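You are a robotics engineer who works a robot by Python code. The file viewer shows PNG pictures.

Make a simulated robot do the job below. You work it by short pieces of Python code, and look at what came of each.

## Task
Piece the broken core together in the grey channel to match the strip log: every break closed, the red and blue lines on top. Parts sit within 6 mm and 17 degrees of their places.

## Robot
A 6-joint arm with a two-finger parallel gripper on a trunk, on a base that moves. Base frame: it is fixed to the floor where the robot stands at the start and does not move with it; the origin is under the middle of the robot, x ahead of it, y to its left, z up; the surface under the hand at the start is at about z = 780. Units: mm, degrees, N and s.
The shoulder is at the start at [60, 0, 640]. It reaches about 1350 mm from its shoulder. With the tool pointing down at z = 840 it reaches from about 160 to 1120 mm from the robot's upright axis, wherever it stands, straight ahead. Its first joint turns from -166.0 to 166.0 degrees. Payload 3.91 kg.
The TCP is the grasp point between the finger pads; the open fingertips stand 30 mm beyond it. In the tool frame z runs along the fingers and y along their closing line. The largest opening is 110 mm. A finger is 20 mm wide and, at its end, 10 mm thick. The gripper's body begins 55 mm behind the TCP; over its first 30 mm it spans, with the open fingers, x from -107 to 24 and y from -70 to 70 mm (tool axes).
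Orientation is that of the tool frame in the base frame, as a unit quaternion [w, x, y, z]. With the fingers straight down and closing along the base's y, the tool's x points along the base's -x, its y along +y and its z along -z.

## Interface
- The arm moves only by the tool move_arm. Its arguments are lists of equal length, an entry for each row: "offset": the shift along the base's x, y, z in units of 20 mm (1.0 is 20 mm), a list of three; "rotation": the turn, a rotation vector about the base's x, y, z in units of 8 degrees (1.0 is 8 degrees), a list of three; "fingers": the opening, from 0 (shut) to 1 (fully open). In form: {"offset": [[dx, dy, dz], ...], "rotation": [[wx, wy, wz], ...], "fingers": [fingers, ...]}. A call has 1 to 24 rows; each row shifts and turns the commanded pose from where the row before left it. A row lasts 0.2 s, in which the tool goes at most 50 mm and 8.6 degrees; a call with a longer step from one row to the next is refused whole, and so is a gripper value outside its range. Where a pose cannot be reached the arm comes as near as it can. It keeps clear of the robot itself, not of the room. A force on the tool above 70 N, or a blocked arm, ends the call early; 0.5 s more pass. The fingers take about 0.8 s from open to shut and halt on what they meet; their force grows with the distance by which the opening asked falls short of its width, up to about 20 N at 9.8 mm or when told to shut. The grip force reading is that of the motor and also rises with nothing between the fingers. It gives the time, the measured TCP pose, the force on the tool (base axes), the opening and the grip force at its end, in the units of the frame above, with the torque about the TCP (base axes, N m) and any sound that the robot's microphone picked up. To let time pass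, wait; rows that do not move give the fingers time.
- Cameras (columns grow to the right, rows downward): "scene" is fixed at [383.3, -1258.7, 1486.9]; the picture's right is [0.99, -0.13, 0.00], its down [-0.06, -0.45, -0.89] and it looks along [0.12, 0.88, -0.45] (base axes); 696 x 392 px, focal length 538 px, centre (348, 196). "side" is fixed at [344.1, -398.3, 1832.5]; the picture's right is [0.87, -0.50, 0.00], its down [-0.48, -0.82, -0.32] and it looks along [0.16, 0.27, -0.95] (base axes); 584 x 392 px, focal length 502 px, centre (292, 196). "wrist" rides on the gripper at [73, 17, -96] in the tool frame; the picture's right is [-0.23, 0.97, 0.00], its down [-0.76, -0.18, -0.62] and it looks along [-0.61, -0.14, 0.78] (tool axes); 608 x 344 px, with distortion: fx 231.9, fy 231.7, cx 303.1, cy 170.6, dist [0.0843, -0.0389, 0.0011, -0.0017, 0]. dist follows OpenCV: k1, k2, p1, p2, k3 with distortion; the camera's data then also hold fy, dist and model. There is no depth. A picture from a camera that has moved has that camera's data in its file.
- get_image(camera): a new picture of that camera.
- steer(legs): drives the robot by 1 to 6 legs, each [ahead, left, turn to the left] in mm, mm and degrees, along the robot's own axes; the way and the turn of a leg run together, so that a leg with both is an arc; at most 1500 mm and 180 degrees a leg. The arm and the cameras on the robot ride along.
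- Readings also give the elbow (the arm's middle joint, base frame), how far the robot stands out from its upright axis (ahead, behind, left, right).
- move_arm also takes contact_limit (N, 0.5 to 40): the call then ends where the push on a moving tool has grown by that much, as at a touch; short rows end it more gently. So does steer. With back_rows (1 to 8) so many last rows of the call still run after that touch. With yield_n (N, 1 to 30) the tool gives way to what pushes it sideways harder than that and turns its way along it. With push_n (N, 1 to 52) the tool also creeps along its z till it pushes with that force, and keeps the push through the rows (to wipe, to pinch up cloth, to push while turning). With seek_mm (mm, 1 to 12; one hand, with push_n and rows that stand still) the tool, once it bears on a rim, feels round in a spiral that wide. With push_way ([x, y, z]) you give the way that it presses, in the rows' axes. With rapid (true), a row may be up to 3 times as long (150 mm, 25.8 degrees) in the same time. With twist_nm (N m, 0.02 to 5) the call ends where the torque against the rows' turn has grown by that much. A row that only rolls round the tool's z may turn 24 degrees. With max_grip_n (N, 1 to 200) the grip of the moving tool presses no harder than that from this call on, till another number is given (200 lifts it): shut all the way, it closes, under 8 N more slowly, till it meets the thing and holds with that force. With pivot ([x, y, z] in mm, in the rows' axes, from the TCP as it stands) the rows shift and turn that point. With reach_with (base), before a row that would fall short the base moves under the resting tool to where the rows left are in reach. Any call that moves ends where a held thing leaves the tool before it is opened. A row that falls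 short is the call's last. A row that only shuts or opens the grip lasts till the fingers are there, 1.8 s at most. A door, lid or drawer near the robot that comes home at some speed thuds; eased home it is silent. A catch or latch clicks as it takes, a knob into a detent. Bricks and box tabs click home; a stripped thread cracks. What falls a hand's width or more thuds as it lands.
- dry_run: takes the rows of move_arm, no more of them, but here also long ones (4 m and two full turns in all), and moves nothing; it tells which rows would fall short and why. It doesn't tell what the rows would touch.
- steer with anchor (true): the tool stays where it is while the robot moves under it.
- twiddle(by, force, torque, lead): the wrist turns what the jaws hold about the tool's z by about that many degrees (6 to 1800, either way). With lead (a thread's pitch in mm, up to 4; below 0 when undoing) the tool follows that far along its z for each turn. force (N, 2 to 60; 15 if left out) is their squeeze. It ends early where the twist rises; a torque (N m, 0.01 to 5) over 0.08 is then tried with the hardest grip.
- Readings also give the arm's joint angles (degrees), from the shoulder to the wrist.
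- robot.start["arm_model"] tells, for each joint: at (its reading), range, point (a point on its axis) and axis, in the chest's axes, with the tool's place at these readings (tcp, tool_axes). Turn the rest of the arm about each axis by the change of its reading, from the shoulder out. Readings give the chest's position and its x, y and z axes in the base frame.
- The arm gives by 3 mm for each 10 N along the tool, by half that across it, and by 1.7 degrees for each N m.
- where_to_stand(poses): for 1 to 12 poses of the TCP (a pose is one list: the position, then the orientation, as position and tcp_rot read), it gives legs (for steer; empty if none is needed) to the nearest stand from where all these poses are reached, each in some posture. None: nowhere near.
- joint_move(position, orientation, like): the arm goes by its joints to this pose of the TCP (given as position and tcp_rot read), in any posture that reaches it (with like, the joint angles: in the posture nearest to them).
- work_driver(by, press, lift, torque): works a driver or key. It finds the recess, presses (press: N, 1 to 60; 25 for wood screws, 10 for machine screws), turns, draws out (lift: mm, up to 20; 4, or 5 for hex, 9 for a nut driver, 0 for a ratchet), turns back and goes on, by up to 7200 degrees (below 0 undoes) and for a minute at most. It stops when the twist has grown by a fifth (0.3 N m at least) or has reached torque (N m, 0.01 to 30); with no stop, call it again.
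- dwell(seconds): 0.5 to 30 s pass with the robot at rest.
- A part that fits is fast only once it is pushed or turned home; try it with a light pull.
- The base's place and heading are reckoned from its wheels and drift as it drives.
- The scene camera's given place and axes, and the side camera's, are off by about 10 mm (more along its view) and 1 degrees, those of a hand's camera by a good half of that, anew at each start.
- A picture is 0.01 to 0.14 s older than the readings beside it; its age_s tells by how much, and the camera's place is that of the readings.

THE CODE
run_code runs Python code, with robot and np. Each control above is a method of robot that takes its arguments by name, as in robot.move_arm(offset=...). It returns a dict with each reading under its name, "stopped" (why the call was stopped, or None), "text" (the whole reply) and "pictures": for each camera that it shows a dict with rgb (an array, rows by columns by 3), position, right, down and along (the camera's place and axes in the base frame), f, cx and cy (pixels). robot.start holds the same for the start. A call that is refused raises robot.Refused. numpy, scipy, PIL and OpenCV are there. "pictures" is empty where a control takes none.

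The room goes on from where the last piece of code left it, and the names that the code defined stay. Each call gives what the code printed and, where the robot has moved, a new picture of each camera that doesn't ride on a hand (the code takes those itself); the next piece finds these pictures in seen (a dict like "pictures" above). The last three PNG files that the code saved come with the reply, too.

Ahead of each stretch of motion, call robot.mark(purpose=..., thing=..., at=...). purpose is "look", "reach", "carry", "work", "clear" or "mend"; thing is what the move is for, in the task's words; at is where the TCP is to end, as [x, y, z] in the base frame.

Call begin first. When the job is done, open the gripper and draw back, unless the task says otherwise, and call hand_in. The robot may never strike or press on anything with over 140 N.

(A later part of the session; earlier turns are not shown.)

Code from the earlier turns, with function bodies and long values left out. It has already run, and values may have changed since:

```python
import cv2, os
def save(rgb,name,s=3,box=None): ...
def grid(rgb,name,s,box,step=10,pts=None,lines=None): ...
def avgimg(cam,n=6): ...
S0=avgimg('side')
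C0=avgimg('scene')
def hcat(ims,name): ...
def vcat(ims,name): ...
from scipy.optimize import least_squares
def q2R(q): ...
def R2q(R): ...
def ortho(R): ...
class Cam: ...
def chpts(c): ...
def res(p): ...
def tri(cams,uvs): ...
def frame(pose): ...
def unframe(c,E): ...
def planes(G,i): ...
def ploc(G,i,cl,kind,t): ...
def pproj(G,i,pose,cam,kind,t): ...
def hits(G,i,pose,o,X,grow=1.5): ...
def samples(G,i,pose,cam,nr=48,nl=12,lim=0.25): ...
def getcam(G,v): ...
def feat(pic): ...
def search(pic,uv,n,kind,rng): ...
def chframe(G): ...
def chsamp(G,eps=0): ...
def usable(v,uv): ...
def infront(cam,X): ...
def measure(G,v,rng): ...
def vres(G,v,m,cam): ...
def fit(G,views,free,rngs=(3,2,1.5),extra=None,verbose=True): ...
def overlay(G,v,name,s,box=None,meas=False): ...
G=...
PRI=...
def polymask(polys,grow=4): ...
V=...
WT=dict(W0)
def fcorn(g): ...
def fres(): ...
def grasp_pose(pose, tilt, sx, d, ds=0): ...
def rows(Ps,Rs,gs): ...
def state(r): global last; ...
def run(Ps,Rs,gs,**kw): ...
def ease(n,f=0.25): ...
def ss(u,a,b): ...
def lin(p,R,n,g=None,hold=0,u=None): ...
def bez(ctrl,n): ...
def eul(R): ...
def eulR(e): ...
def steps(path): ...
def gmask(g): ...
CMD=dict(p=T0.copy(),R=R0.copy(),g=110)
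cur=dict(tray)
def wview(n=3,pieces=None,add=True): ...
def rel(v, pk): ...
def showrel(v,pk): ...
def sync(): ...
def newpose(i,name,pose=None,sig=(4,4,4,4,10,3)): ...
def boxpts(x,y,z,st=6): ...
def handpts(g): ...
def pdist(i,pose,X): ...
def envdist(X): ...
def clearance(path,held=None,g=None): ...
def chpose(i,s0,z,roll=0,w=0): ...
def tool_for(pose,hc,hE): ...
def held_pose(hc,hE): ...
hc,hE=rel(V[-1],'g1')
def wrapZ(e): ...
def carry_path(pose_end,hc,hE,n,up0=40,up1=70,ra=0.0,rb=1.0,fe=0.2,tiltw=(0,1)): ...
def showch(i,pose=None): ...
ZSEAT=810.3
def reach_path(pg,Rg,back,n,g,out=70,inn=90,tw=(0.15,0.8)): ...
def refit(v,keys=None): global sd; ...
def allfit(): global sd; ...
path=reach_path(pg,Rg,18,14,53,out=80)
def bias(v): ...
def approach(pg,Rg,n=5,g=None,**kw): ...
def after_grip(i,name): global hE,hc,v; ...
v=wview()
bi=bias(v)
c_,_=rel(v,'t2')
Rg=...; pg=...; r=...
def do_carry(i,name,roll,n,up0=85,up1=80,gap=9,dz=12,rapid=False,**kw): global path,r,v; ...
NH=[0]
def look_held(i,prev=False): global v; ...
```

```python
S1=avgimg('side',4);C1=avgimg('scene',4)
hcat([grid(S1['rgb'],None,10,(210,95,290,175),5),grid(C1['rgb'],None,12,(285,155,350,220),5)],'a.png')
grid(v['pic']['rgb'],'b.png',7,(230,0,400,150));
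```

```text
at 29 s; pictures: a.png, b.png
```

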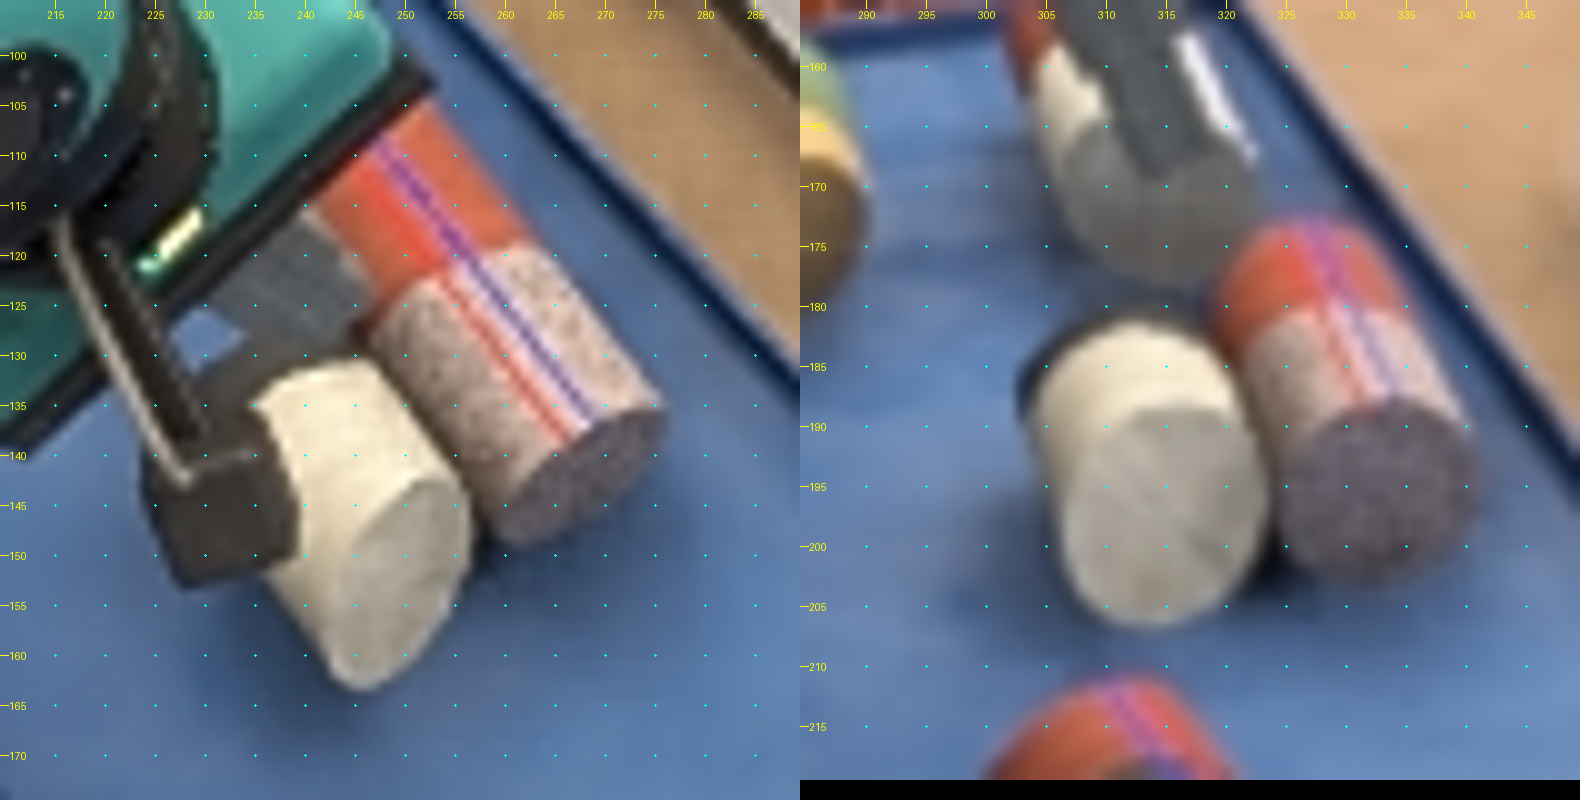

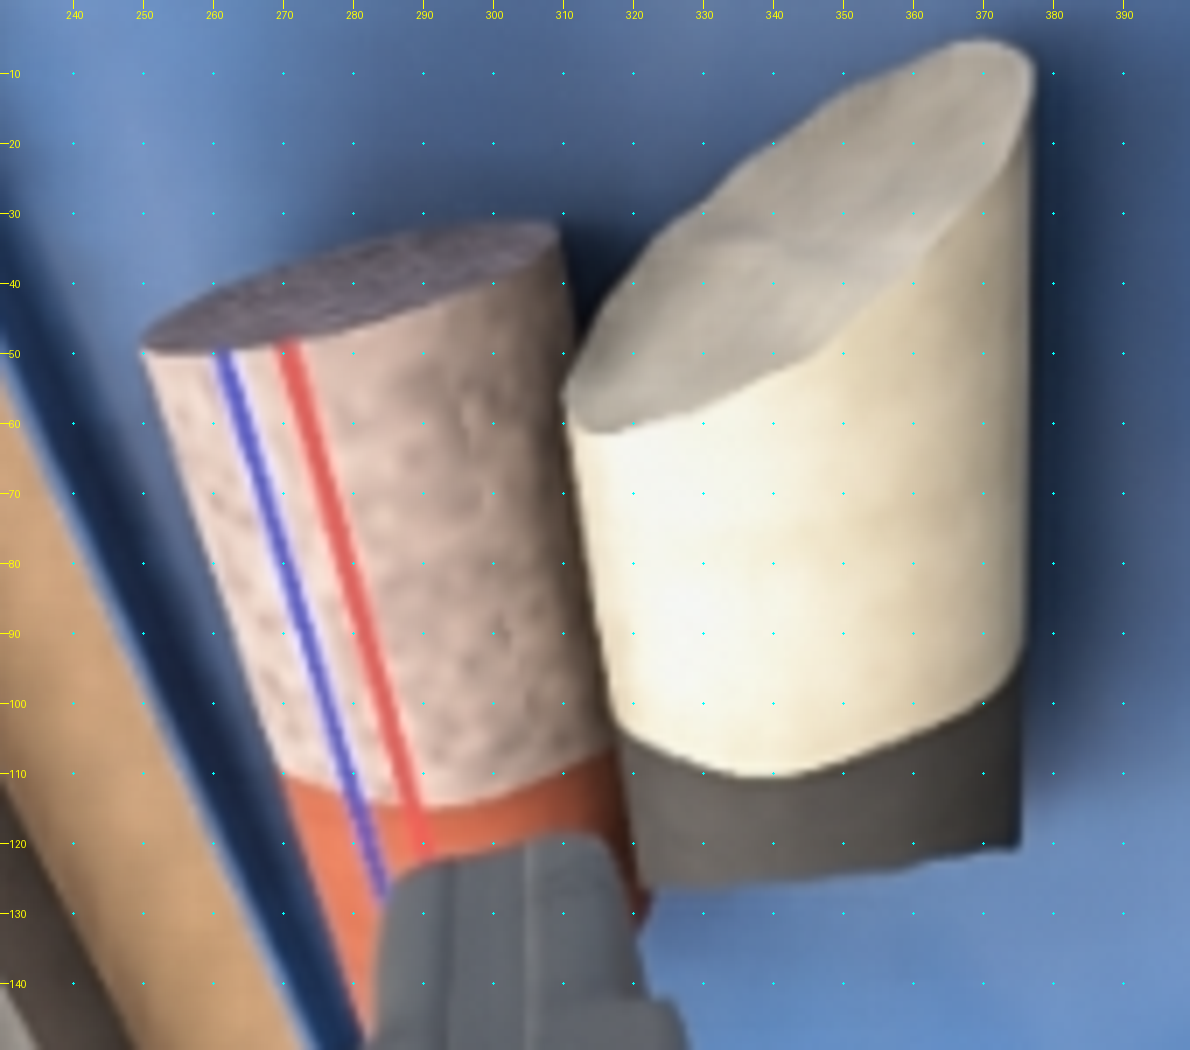

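```python
V.pop()
cS=Cam(S0,G['cS']);cC=Cam(C0,G['cC'])
def handfit(i,obs,x0):
    th=np.linspace(0,2*np.pi,721)
    def f(x):
        pose=np.r_[x[0],x[1],G['zt'][0],x[2],x[3],0];r=[]
        for cam,ks in obs:
            for k,pts in ks.items():
                uv=pproj(G,i,pose,cam,np.full(len(th),k),th)
                for q in pts:
                    j=np.linalg.norm(uv[:-1]-q,axis=1).argmin();d=uv[j+1]-uv[j];d/=np.linalg.norm(d);e=uv[j]-q;r.append(e[0]*d[1]-e[1]*d[0])
        return np.array(r)
    ss_=[least_squares(f,np.r_[x0,ro]) for ro in range(-180,180,45)];ss_.sort(key=lambda s:s.cost)
    print([(s.x.round(1).tolist(),round(s.cost,1)) for s in ss_[:5]]);x=ss_[0].x
    return np.r_[x[0],x[1],G['zt'][0],x[2],(x[3]+180)%360-180,0]
po=handfit(2,[(getcam(G,v),{1:[(370,5),(377,11),(360,36.5),(335,55),(315,61.5),(310,55),(325,32),(350,13.5)],2:[(318,104),(340,110.5),(365,103)],0:[(325,126.5),(350,124),(373,121)]}),
 (cS,{1:[(253,142.3),(256.7,149),(246,163.4),(242.3,157)]}),(cC,{1:[(316,188.3),(323.3,195),(313,206.7),(306.4,199)]})],[480,50,3])
newpose(2,'t2b',po,(3,3,.3,3,10,.2));newpose(8,'t8b',G['t8']+[2.5,0,0,1.5,0,0],(3,3,.3,3,10,.2))
v['pieces']=dict(cur)
mS=np.zeros((392,584),np.uint8);cv2.fillPoly(mS,[np.array([(0,0),(240,30),(255,103),(242,116),(250,126),(232,134),(241,150),(226,156),(180,150),(0,260)],np.int32)],1)
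vs=dict(pic=S1,cam='cS',pieces={2:'t2b',8:'t8b'},mask=mS>0,ch=False);vc=dict(pic=C1,cam='cC',pieces={2:'t2b',8:'t8b'},ch=False)
sd=fit(G,[v,vs,vc],['t2b','t8b',v['jit']],(2,1.5,1.2));print(G['t2b'],G['t8b'],G['t8'],sd)
hcat([overlay(G,v,None,5,(230,0,400,150)),overlay(G,vs,None,9,(210,95,290,175))],'a.png');
```

```text
[([479.9, 56.7, 4.7, 91.9], np.float64(2.7)), ([479.9, 56.7, 4.6, 92.0], np.float64(2.7)), ([479.9, 56.7, 4.6, 92.0], np.float64(2.7)), ([479.9, 56.7, 4.6, 92.0], np.float64(2.7)), ([479.9, 56.7, 4.6, 92.0], np.float64(2.7))]
fit n 757 median 0.21
[479.78  56.66 806.34   4.56  90.6   -0.04] [527.12  65.52 806.29   5.43  -0.13  -0.16] [525.25  65.44 806.35   2.64  -0.44  -0.08] {'t2b': array([0.17, 0.2 , 0.22, 0.25, 0.91, 0.18]), 't8b': array([0.18, 0.18, 0.21, 0.22, 0.54, 0.16]), 'j13': array([0.3 , 0.32, 0.28, 0.07, 0.06, 0.05])}
at 29 s; pictures: a.png
```

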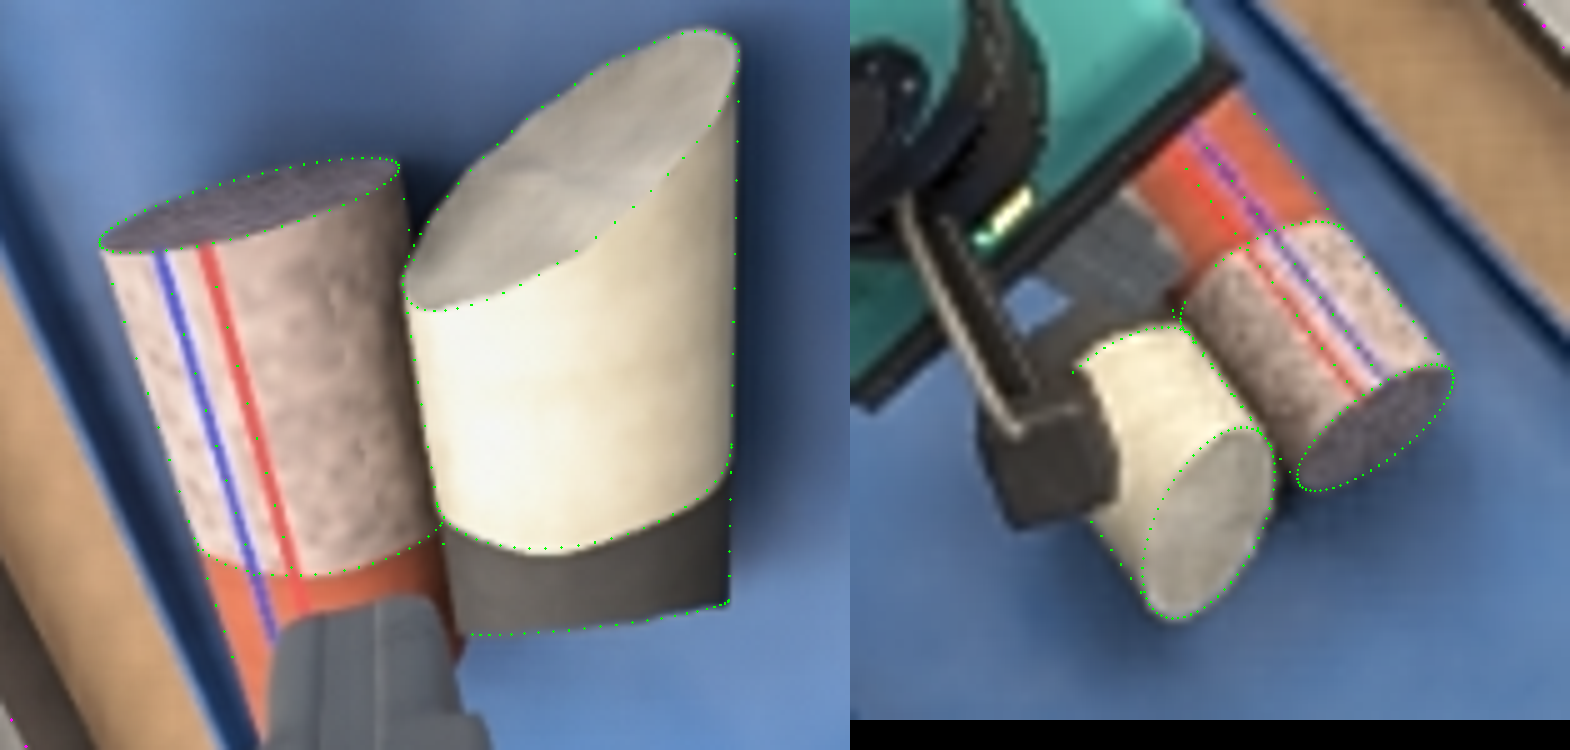

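```python
def roll_profile(x,w=8.,r=2.):
    # height of the fingertips' face over the core's axis, for a sideways offset x of their middle
    e=np.maximum(abs(x)-w,0);return np.sqrt((23.7+r)**2-e*e)-r
def roll_arc(x,w=8.,r=2.):
    e=np.maximum(abs(x)-w,0);return np.sign(x)*(np.minimum(abs(x),w)+(23.7+r)*np.arcsin(e/(23.7+r)))
c_,E_=frame(np.r_[G['t2b'][:4],0,0]);_,Rv=grasp_pose(np.r_[G['t2b'][:5],0],0,1,0)
x0=17.5;print(np.degrees(roll_arc(x0)/23.7),roll_profile(x0))
p0_=c_+E_[:,1]*x0+E_[:,2]*(roll_profile(x0)+31.4)
path=lin(p0_+[0,0,4],Rv,6,0);print(steps(path),clearance(path,g=0.1))
robot.mark(purpose='mend',thing='second core piece (shale and limestone), to roll it free with its lines on top',at=(p0_-E_[:,1]*73).round(1).tolist())
r=run(*path);sync()
v=wview(add=False);PRI[v['jit']]=(np.zeros(6),np.array([.7,.7,.7,.12,.12,.12]));refit(v);showrel(v,'t2b');showrel(v,'t8b');print(bias(v))
overlay(G,v,'a.png',3,(100,0,500,240));
```

```text
42.86508813347598 21.87969849055888
(np.float64(9.4), np.float64(4.1)) {'fing-P2': (4.5, 5), 'fing-P8': (10.2, 5)}
t 30.9 stop None p [497.4  59.  863. ] err [ 0.18  0.95 -0.62] [-0.16 -0.17 -0.02] F [1.2, -0.6, 0.2] T [0.01, 0.02, -0.03] g 0.0 15.8 {}
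t2b in tool: x 0.9 y 17.8 depth -25.6 axis [-0.09  0.14] roll vs tool 90.8
t8b in tool: x -4.2 y -30.1 depth -25.8 axis [-0.96  0.26] roll vs tool 0.1
[-0.12  0.05 -1.03]
at 31 s; pictures: scene, side, a.png
```

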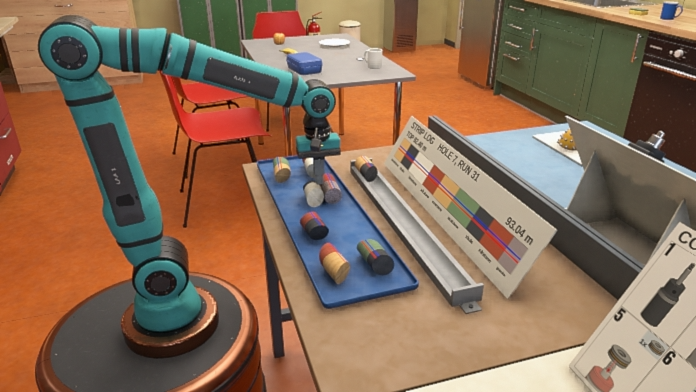

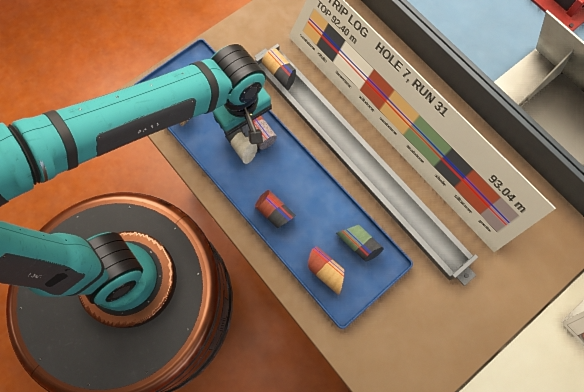

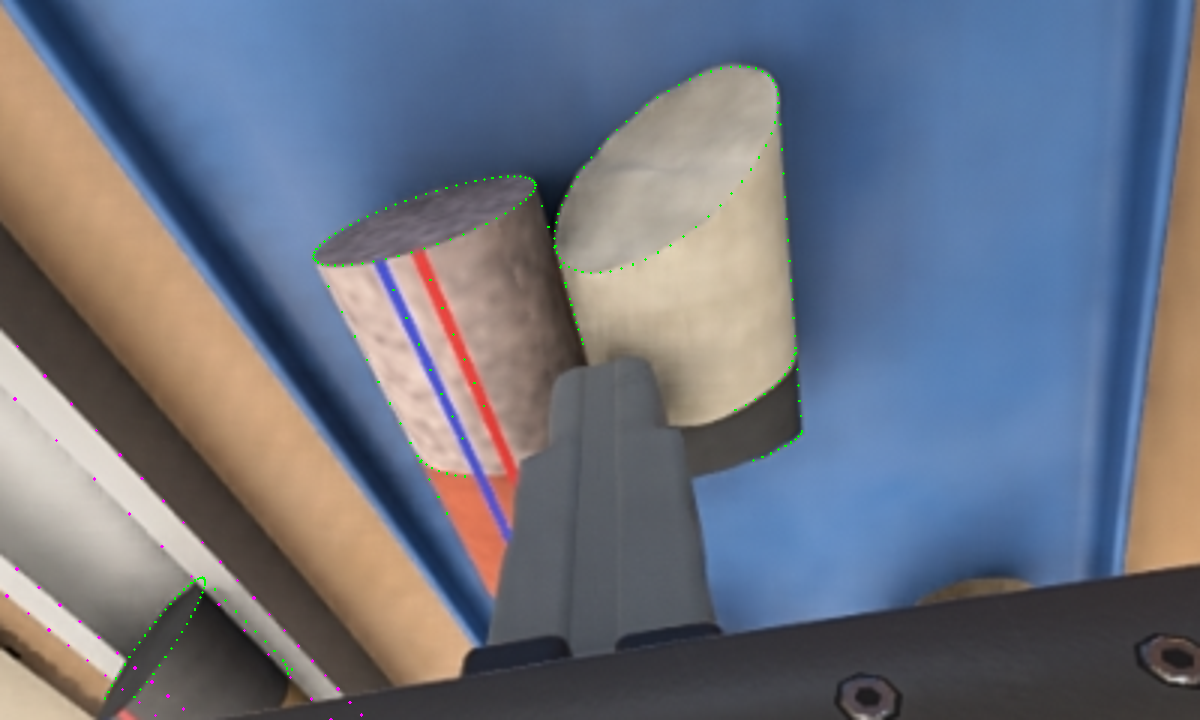

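```python
r=run(*lin(CMD['p']-[0,0,5.5],CMD['R'],6,u=np.array([.25,.42,.58,.73,.87,1]),hold=1),contact_limit=3);sync()
NT=[0]
def look_piece(i,guess=None,sig=(3,3,.3,3,10,.3),img='a.png'):
    global v
    NT[0]+=1;k='t%d_%d'%(i,NT[0]);newpose(i,k,guess,sig)
    v=wview(add=False);PRI[v['jit']]=(np.zeros(6),np.array([.7,.7,.7,.12,.12,.12]));refit(v,[k]);showrel(v,k);print(G[k],'bias',bias(v))
    overlay(G,v,img,3,(100,0,500,240))
look_piece(2)
```

```text
t 32.7 stop stopped in row 6: the force on the tool changed by as much as was asked; the commanded pose now lies on the row's line, as far along as the tool got p [496.3  59.1 859.9] err [-1.1  0.1  2.4] [0. 0. 0.] F [-0.7, -0.3, 0.7] T [-0.02, -0.01, 0.01] g 0.0 15.3 {}
clock: 32.7
position: [496.3, 59.1, 859.9]
tcp_rot: [0.0, 0.735, -0.679, 0.002]
wrist_force: [-0.7, -0.3, 0.7]
wrist_torque: [-0.02, -0.01, 0.01]
grip_width: 0.0
gripper_force: 15.3
joint angles: [-7.8, -12.8, 0.0, 124.8, -0.2, 67.7, -86.8]
elbow: [-26.3, -11.9, 1228.5]
joints allow a turn about the tool's z of: [260.0, -80.0]
robot x, y, heading: [0.7, -0.9, -0.0]
stands out: [557.0, 305.0, 305.0, 305.0]
chest position: [61.1, -0.5, 639.4]
chest axes: [[1.0, 0.0, -0.0019], [0.0, 1.0, -0.0001], [0.0019, 0.0001, 1.0]]
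stopped in row 6: the force on the tool changed by as much as was asked; the commanded pose now lies on the row's line, as far along as the tool got
t2_1 in tool: x 1.0 y 17.2 depth -23.1 axis [-0.14  0.12] roll vs tool 91.2
[479.74  56.55 806.32   4.62  91.02  -0.04] bias [ 0.34 -0.12 -0.45]
at 33 s; pictures: scene, side, a.png
```

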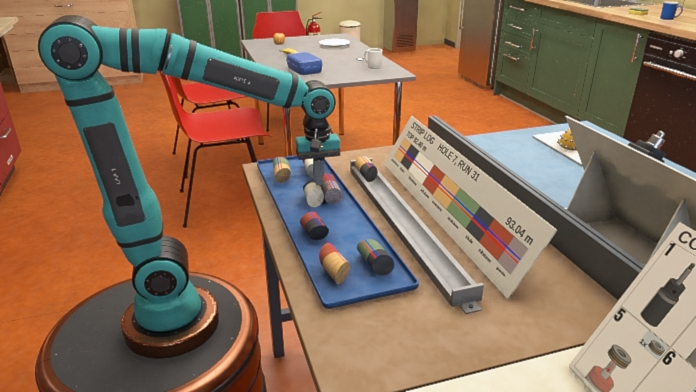

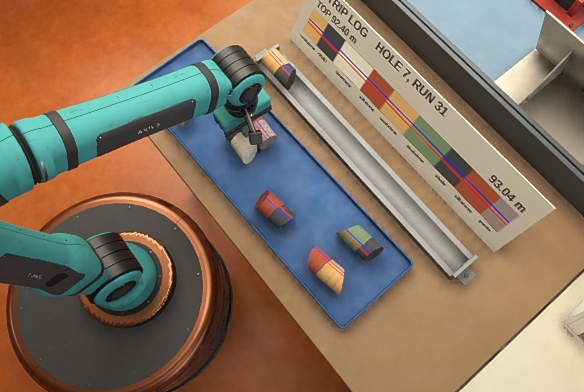

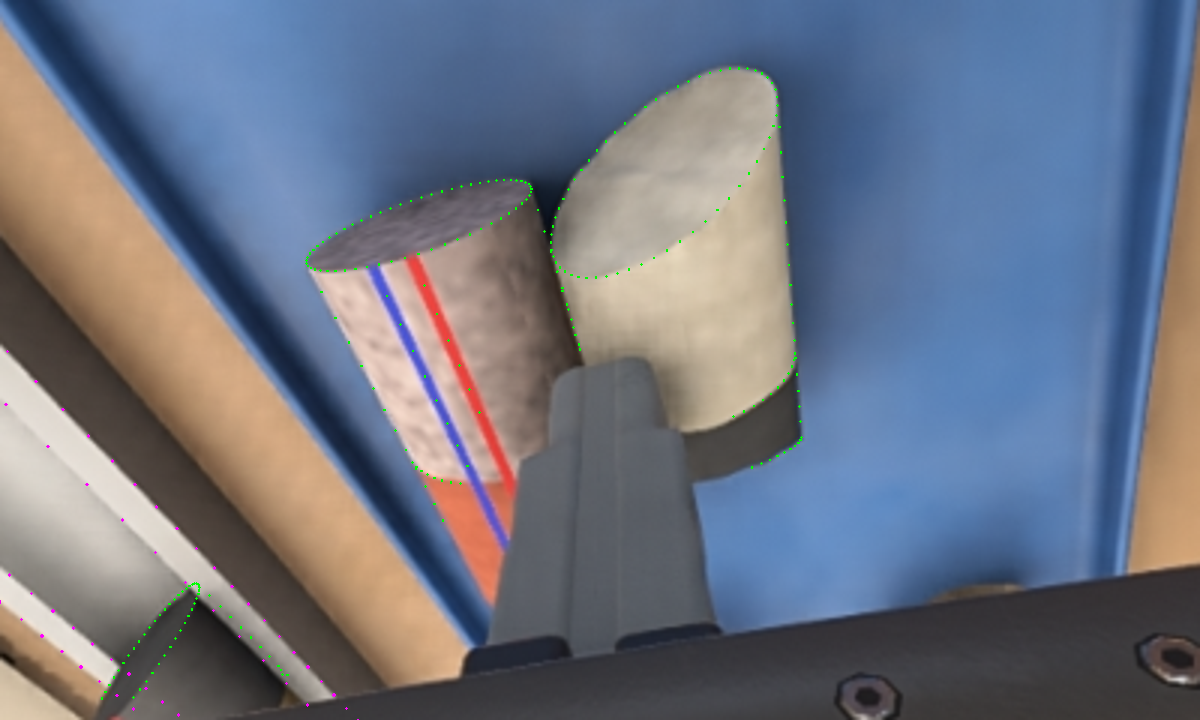

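```python
def roll_path(pose,x_start,deg,n):
    # deg: change of roll; x_start: offset of the fingertips from the core's axis along its sideways axis
    _,E=frame(np.r_[pose[:4],0,0]);xs=np.linspace(-28,28,561);arc=roll_arc(xs,10,.5)
    a0=np.interp(x_start,xs,arc);Ps=[]
    for u in ease(n,.2):
        dc=np.radians(deg)*23.7*u;x=np.interp(a0+dc,arc,xs)
        Ps.append(CMD['p']+E[:,1]*(dc+x-x_start)+E[:,2]*(roll_profile(x,10,.5)-roll_profile(x_start,10,.5)))
    return Ps,[CMD['R']]*n,[0]*n
def rolled(pose,deg):
    _,E=frame(np.r_[pose[:4],0,0]);q=pose.copy();q[:3]+=E[:,1]*np.radians(deg)*23.7;q[4]+=deg;return q
po=G[cur[2]].copy()
r=run(*roll_path(po,17.2,-80,14),push_n=5);sync();print(r['text'])
look_piece(2,rolled(po,-80))
```

```text
t 36.0 stop None p [431.9  54.1 860.8] err [1.4  0.32 0.49] [-0.08 -0.08 -0.08] F [0.3, -2.5, 5.4] T [-0.03, -0.05, -0.04] g 0.0 15.4 {}
clock: 36.0
position: [431.9, 54.1, 860.8]
tcp_rot: [0.0, 0.734, -0.679, 0.003]
wrist_force: [0.3, -2.5, 5.4]
wrist_torque: [-0.03, -0.05, -0.04]
grip_width: 0.0
gripper_force: 15.4
joint angles: [-8.4, -19.7, 0.0, 130.1, -0.2, 69.3, -86.1]
elbow: [-93.7, -23.3, 1212.7]
joints allow a turn about the tool's z of: [250.0, -80.0]
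robot x, y, heading: [0.7, -0.9, -0.0]
stands out: [491.0, 305.0, 305.0, 305.0]
chest position: [60.6, -0.6, 639.4]
chest axes: [[1.0, -0.0001, -0.0011], [0.0001, 1.0, 0.0001], [0.0011, -0.0001, 1.0]]
t2_2 in tool: x 1.1 y -15.3 depth -23.5 axis [-0.8   0.13] roll vs tool 10.7
[446.89  53.92 806.34   5.17  10.42  -0.02] bias [-0.7  -0.21 -1.03]
at 36 s; pictures: scene, side, a.png
```

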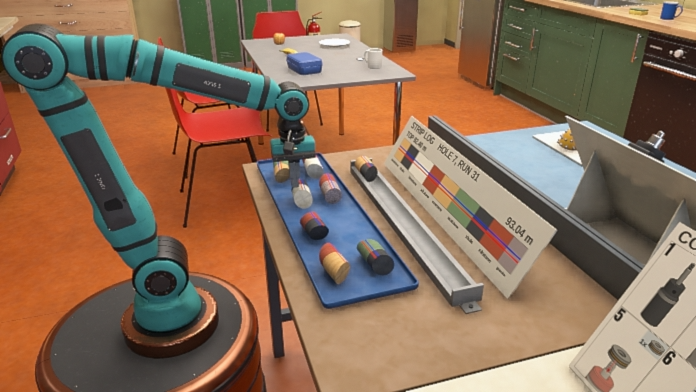

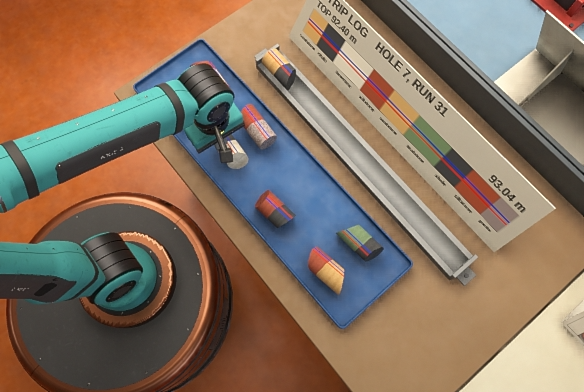

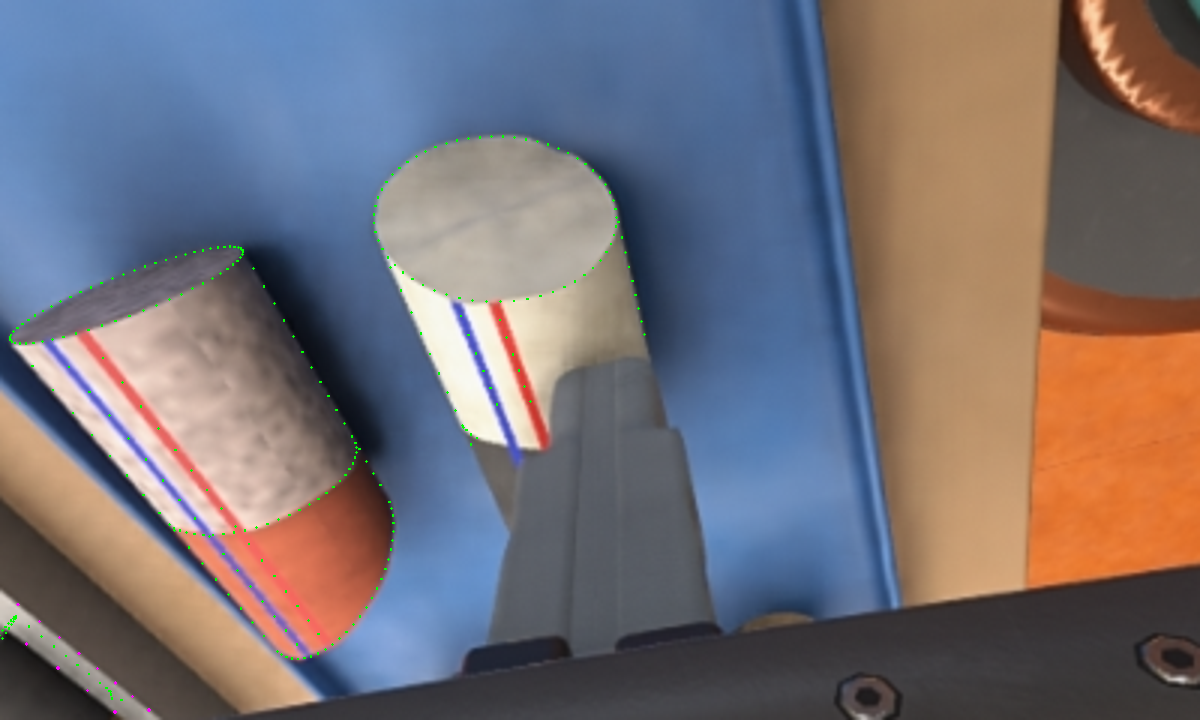

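```python
po=G[cur[2]].copy()
r=run(*roll_path(po,-15.3,-9.5,4),push_n=4);sync()
look_piece(2,rolled(po,-9.5))
po=rolled(G[cur[2]],-G[cur[2]][4]);po[5]=0
pg,Rg=grasp_pose(po,0,1,7.3)
p_=CMD['p'];top=np.r_[pg[:2],p_[2]+10]
Ps=[p_+[0,0,2.5],p_+[0,0,7],p_+(top-p_)*[.35,.35,1],p_+(top-p_)*[.8,.8,1],top-[0,0,2],top-[0,0,8],top-[0,0,14]]
r=run(Ps,[Rg]*7,[0,0,60,60,60,60,60]);sync()
look_piece(2,po)
```

```text
t 37.3 stop None p [423.   52.7 857.1] err [-1.25 -0.71 -2.53] [0.08 0.08 0.08] F [0.0, -0.3, -0.1] T [-0.02, 0.02, 0.01] g 0.0 16.0 {}
t2_3 in tool: x 2.0 y -21.0 depth -20.7 axis [-0.09  0.05] roll vs tool -4.7
[444.29  53.19 806.34   4.63  -4.91  -0.02] bias [-0.    0.8  -0.17]
t 39.5 stop None p [447.   52.9 862. ] err [ 0.68 -0.46  8.9 ] [ 0.02 -0.49 -0.01] F [1.9, -0.6, 17.4] T [0.07, -0.58, 0.02] g 60.3 0.2 {}
t2_4 in tool: x 0.2 y -2.1 depth -23.6 axis [1.41 0.01] roll vs tool -2.5
[448.95  53.83 806.32   3.08  -3.07  -0.03] bias [-0.62  0.9  -2.13]
at 39 s; pictures: scene, side, a.png
```

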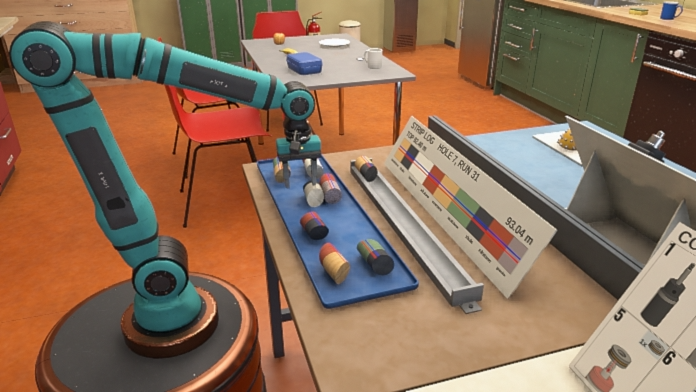

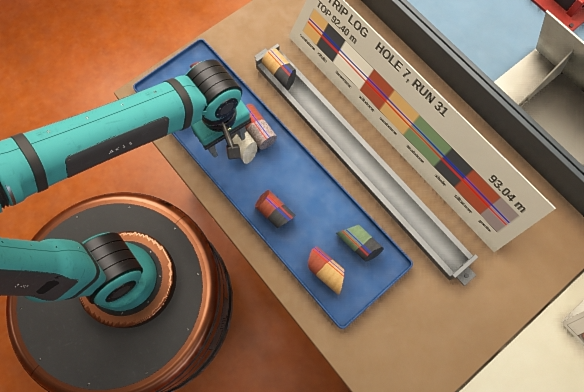

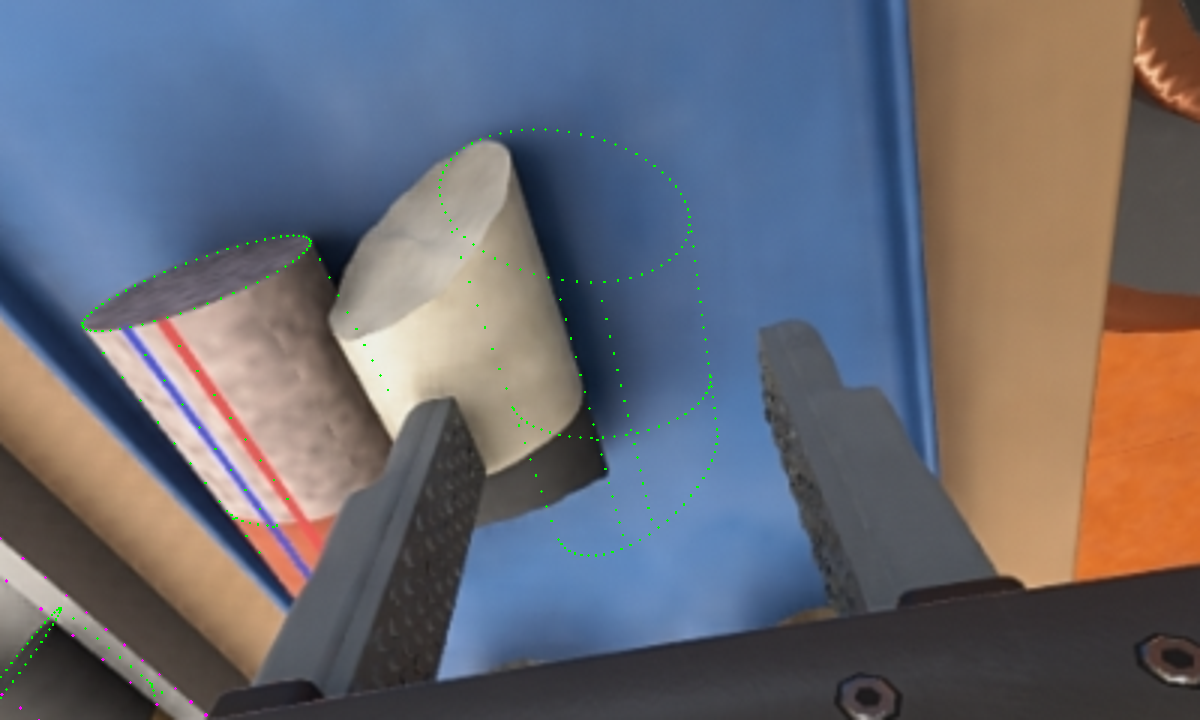

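```python
def findroll(i,v,base,degs):
    best=[]
    for dg in degs:
        G['tmp']=rolled(base,dg);vv=dict(v);vv['pieces']={**cur,i:'tmp'};vv['ch']=False;measure(G,vv,2.5)
        m=[m for m in vv['m'] if m[0]==i];cam=getcam(G,vv)
        best.append((round(float((m[0][6]*np.exp(-(vres(G,vv,m[0],cam)/m[0][6]/2)**2)).sum()),1) if m else 0,dg))
    del G['tmp'];best.sort(reverse=True);print(best[:4]);return rolled(base,best[0][1])
G[v['jit']][:]=0
po=findroll(2,v,G['t2b'],range(-120,31,5))
newpose(2,'t2_5',po,(3,3,.3,3,10,.3));newpose(8,'t8c',None,(3,3,.3,3,10,.3));v['pieces']=dict(cur);refit(v,['t2_5','t8c']);showrel(v,'t2_5');print(G['t2_5'],G['t8c'],bias(v))
overlay(G,v,'a.png',3,(100,0,500,240))
for i in range(1,9):
    d=G['br%d'%i]-G['br%d'%(i-1)];print(i,'com off',(np.linalg.norm(d)*23.8**2/4/G['L%d'%i][0]).round(2),'rest roll',(180-np.degrees(np.arctan2(d[0],d[1]))+180)%360-180)
```

```text
[(68.9, 0), (47.3, -5), (36.0, 5), (33.2, -10)]
t2_5 in tool: x -0.3 y -33.0 depth -24.0 axis [-0.99  0.07] roll vs tool 91.3
[479.53  56.96 806.31   5.43  90.77  -0.08] [527.07  65.67 806.3    5.12  -0.2   -0.09] [-0.84  1.1  -2.  ]
1 com off 0.81 rest roll -77.3097792763989
2 com off 1.61 rest roll 72.40199295568533
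3 com off 0.63 rest roll -60.02239630451152
4 com off 1.04 rest roll -122.43347656017954
5 com off 1.69 rest roll 101.15666522687309
6 com off 0.84 rest roll -58.10872748035689
7 com off 0.82 rest roll -70.13244458632118
8 com off 0.93 rest roll 145.17736742763486
at 39 s; pictures: a.png
```

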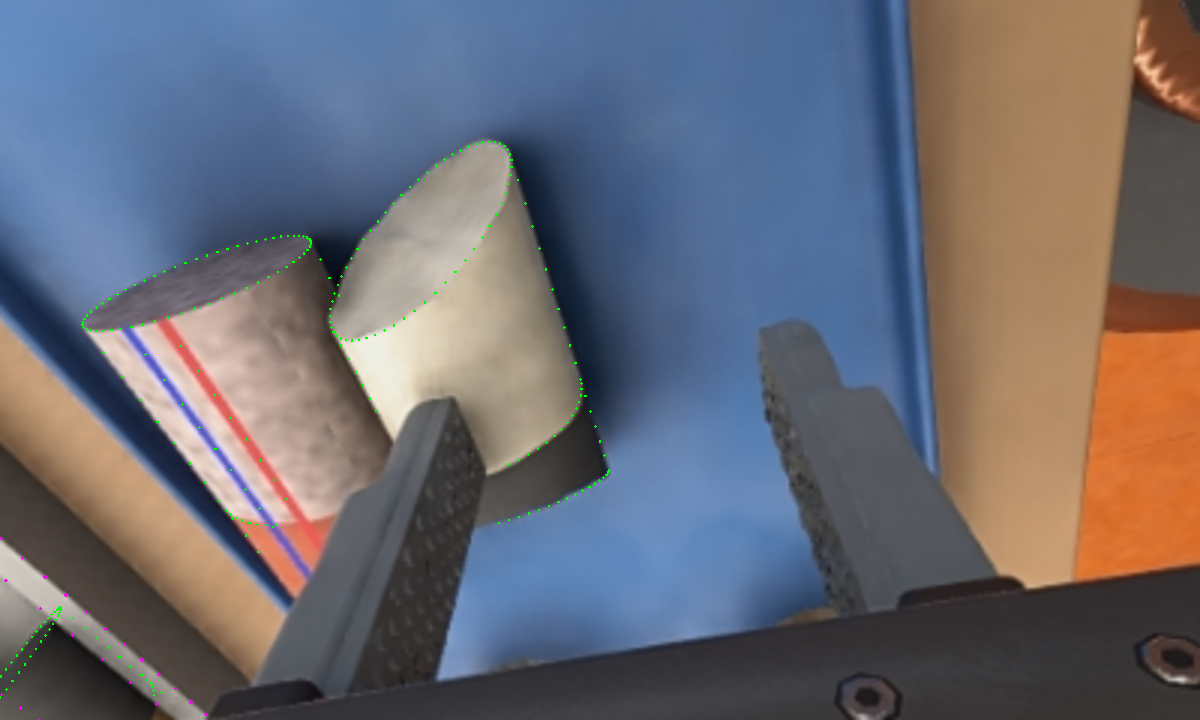

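```python
r=run(*lin(CMD['p']+[0,0,5],CMD['R'],2));sync()
po=G[cur[2]].copy()
Ps,Rs,gs=roll_path(po,-2.4,-30,7)   # trailing edge 7.6 mm beyond the top
r=run(Ps,Rs,[60]*len(Ps),push_n=7);sync()
look_piece(2,rolled(po,-30))
```

```text
t 40.2 stop None p [447.3  52.9 862.1] err [ 0.3  0.  -4.9] [-0.01  0.16 -0.  ] F [-0.7, -0.3, 8.4] T [0.04, -0.28, -0.07] g 59.8 0.0 {}
t 42.3 stop None p [422.4  51.7 860.1] err [-0.22  1.15 -1.52] [-0.01  0.16  0.  ] F [-0.7, -0.1, 5.6] T [0.07, -0.22, 0.0] g 59.8 0.1 {}
t2_5 in tool: x -0.5 y -45.3 depth -23.8 axis [-0.82 -0.03] roll vs tool 61.3
[467.02  55.69 806.34   5.26  61.12  -0.07] bias [-0.72 -0.15 -0.11]
at 42 s; pictures: scene, side, a.png
```

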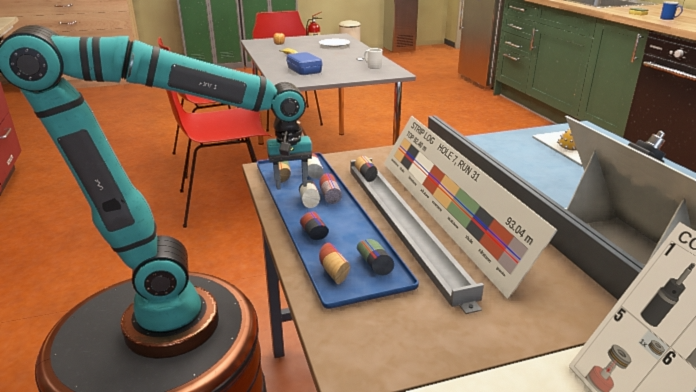

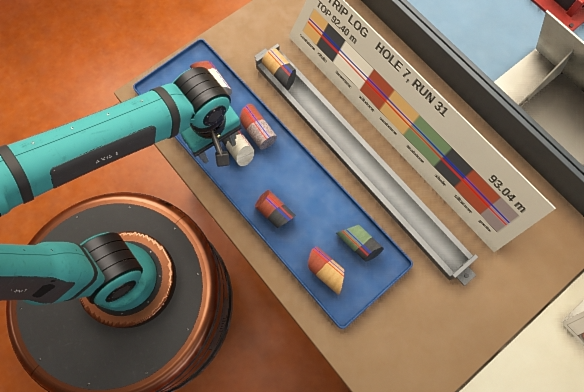

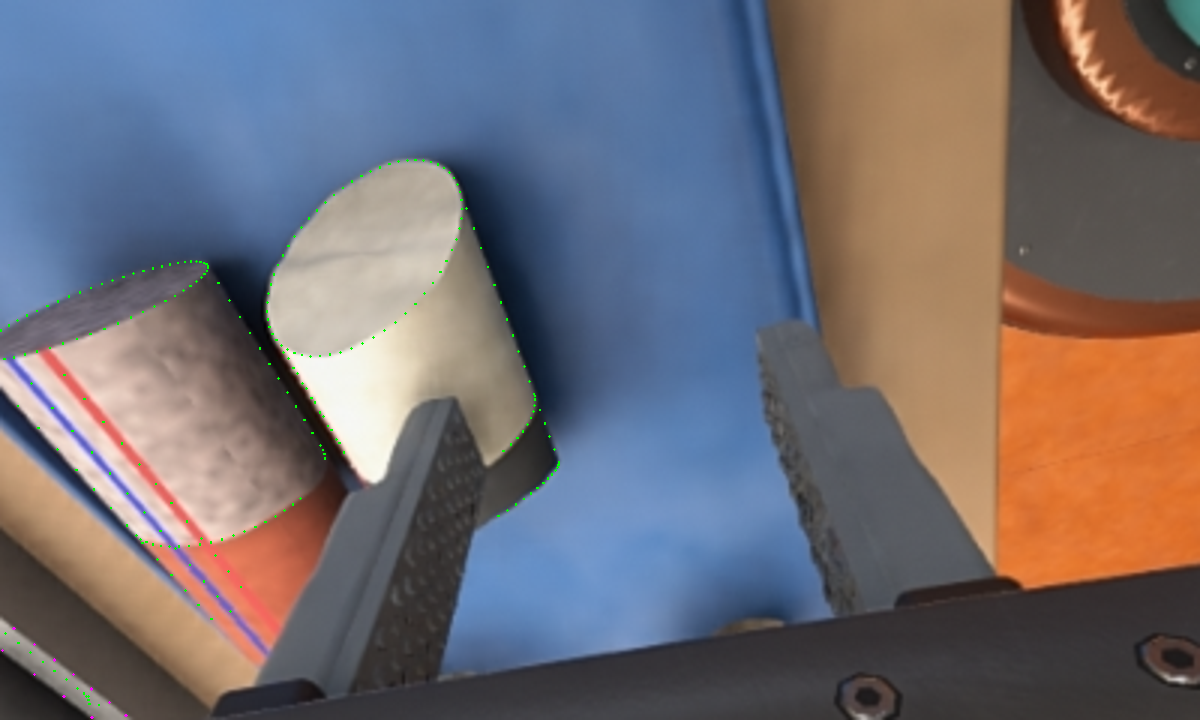

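```python
po=G[cur[2]].copy();c_,E_=frame(np.r_[po[:4],0,0]);_,Rv=grasp_pose(np.r_[po[:5],0],0,1,0)
p_=CMD['p'].copy();t_=c_+E_[:,1]*17.5;t_[2]=p_[2]+8
Ps=[p_+[0,0,1],p_+[0,0,2.5],p_+[0,0,5],p_+[0,0,7.5]]+[p_+(t_-p_)*[u,u,1] for u in ease(6)]
r=run(Ps,[CMD['R']]*4+[Rv]*6,[60]*5+[0]*5);sync()
v=wview(add=False);po=findroll(2,v,po,range(-30,35,5));look_piece(2,po)
```

```text
t 44.8 stop None p [485.1  56.9 866.6] err [ 0.65 -0.39 -1.5 ] [0.05 0.57 0.33] F [0.4, -0.2, 0.7] T [-0.01, 0.03, 0.0] g 0.0 15.4 {}
[(53.3, -5), (52.7, 0), (28.9, -10), (22.6, 5)]
t2_6 in tool: x 0.3 y 16.5 depth -29.5 axis [-0.05 -0.13] roll vs tool 60.3
[467.07  55.72 806.45   5.42  60.84  -0.06] bias [-1.06  0.49 -0.84]
at 45 s; pictures: scene, side, a.png
```

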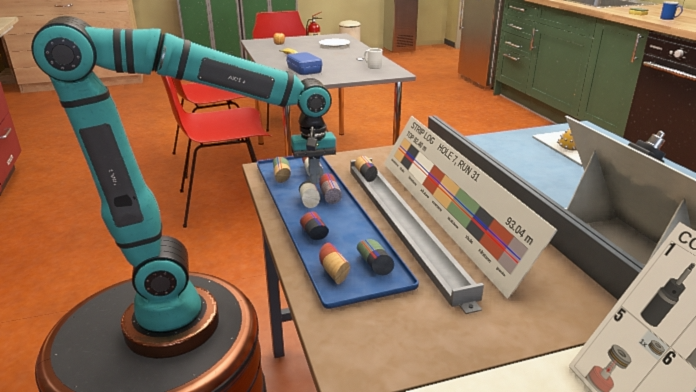

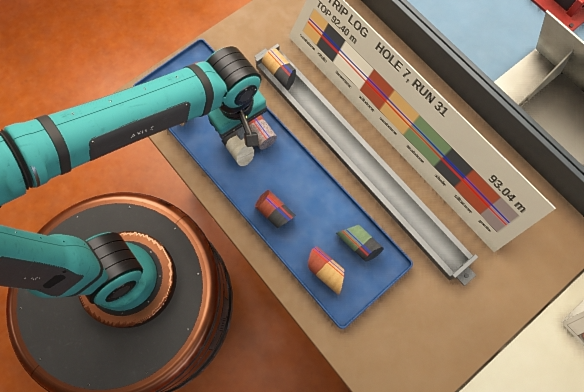

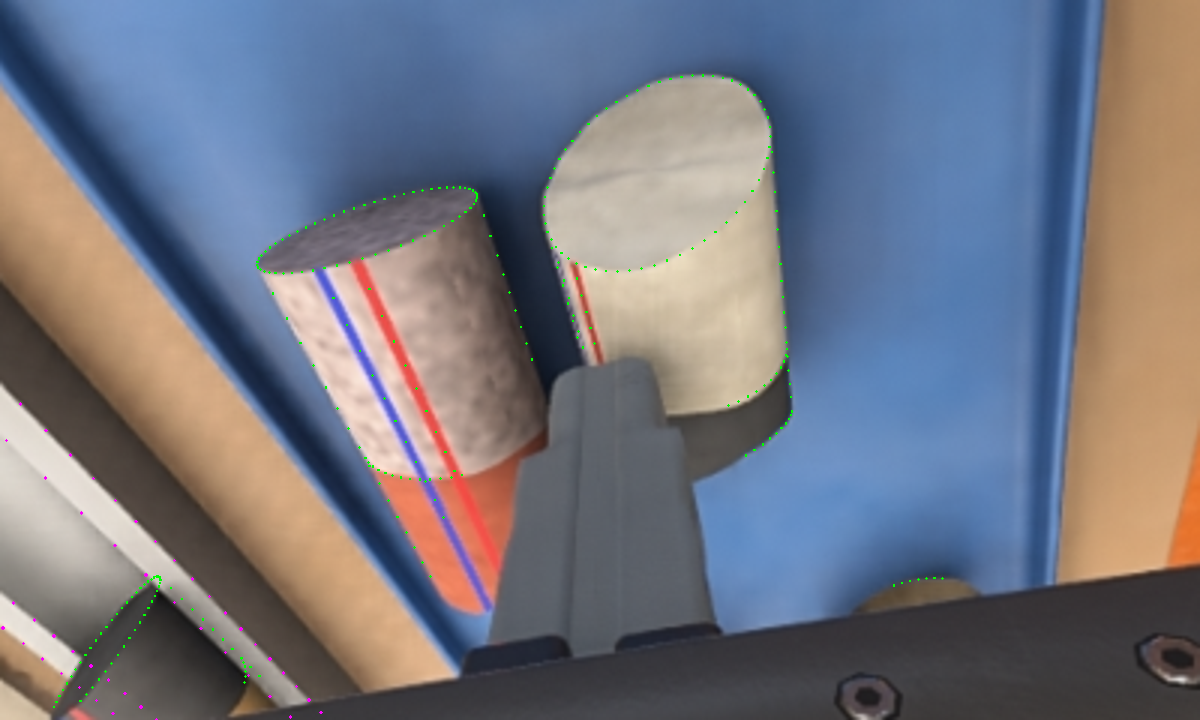

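```python
Ps,Rs,gs=lin(CMD['p']-[0,0,8.5]+E_[:,1]*1.3,CMD['R'],7,u=np.array([.25,.5,.62,.72,.82,.91,1]),hold=1)
r=run(Ps,Rs,gs,contact_limit=3);sync();look_piece(2)
po=G[cur[2]].copy();x_=rel(v,cur[2])[0][1]
if r['stopped'] and abs(po[4]-60)<4 and 15<x_<19:
    r=run(*roll_path(po,x_,-po[4]+0.3,12),push_n=7);sync()
    v=wview(add=False);po=findroll(2,v,po,range(-75,35,5));look_piece(2,po)
```

```text
t 47.0 stop stopped in row 8: the force on the tool changed by as much as was asked; the commanded pose now lies on the row's line, as far along as the tool got p [486.4  56.8 859.4] err [ 0.01 -0.22  1.3 ] [0. 0. 0.] F [-0.4, 0.5, 0.1] T [0.02, 0.0, 0.01] g 0.0 15.9 {}
clock: 47.0
position: [486.4, 56.8, 859.4]
tcp_rot: [0.003, 0.741, -0.672, -0.004]
wrist_force: [-0.4, 0.5, 0.1]
wrist_torque: [0.02, 0.0, 0.01]
grip_width: 0.0
gripper_force: 15.9
joint angles: [-7.6, -13.7, 0.0, 125.6, 0.1, 68.5, -88.0]
elbow: [-35.0, -13.5, 1227.4]
joints allow a turn about the tool's z of: [260.0, -80.0]
robot x, y, heading: [0.7, -0.9, -0.0]
stands out: [546.0, 305.0, 305.0, 305.0]
chest position: [60.6, 0.2, 639.9]
chest axes: [[1.0, 0.0, -0.0018], [0.0, 1.0, -0.0001], [0.0018, 0.0001, 1.0]]
stopped in row 8: the force on the tool changed by as much as was asked; the commanded pose now lies on the row's line, as far along as the tool got
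t2_7 in tool: x -0.1 y 18.1 depth -22.7 axis [-0.06 -0.21] roll vs tool 60.4
[467.17  55.78 806.53   5.49  60.84   0.03] bias [-0.79  0.49 -0.31]
t 49.8 stop None p [437.5  52.8 860.8] err [0.8  0.78 0.01] [ 0.01 -0.16 -0.  ] F [0.5, 0.5, 5.3] T [0.02, -0.08, -0.01] g 0.0 16.6 {}
[(49.6, -60), (29.6, -65), (19.8, 15), (19.2, -55)]
t2_8 in tool: x 0.0 y -6.5 depth -24.0 axis [-0.27 -0.25] roll vs tool -0.2
[442.49  53.32 806.49   5.68   0.07   0.05] bias [-1.15 -0.22 -0.25]
at 50 s; pictures: scene, side, a.png
```

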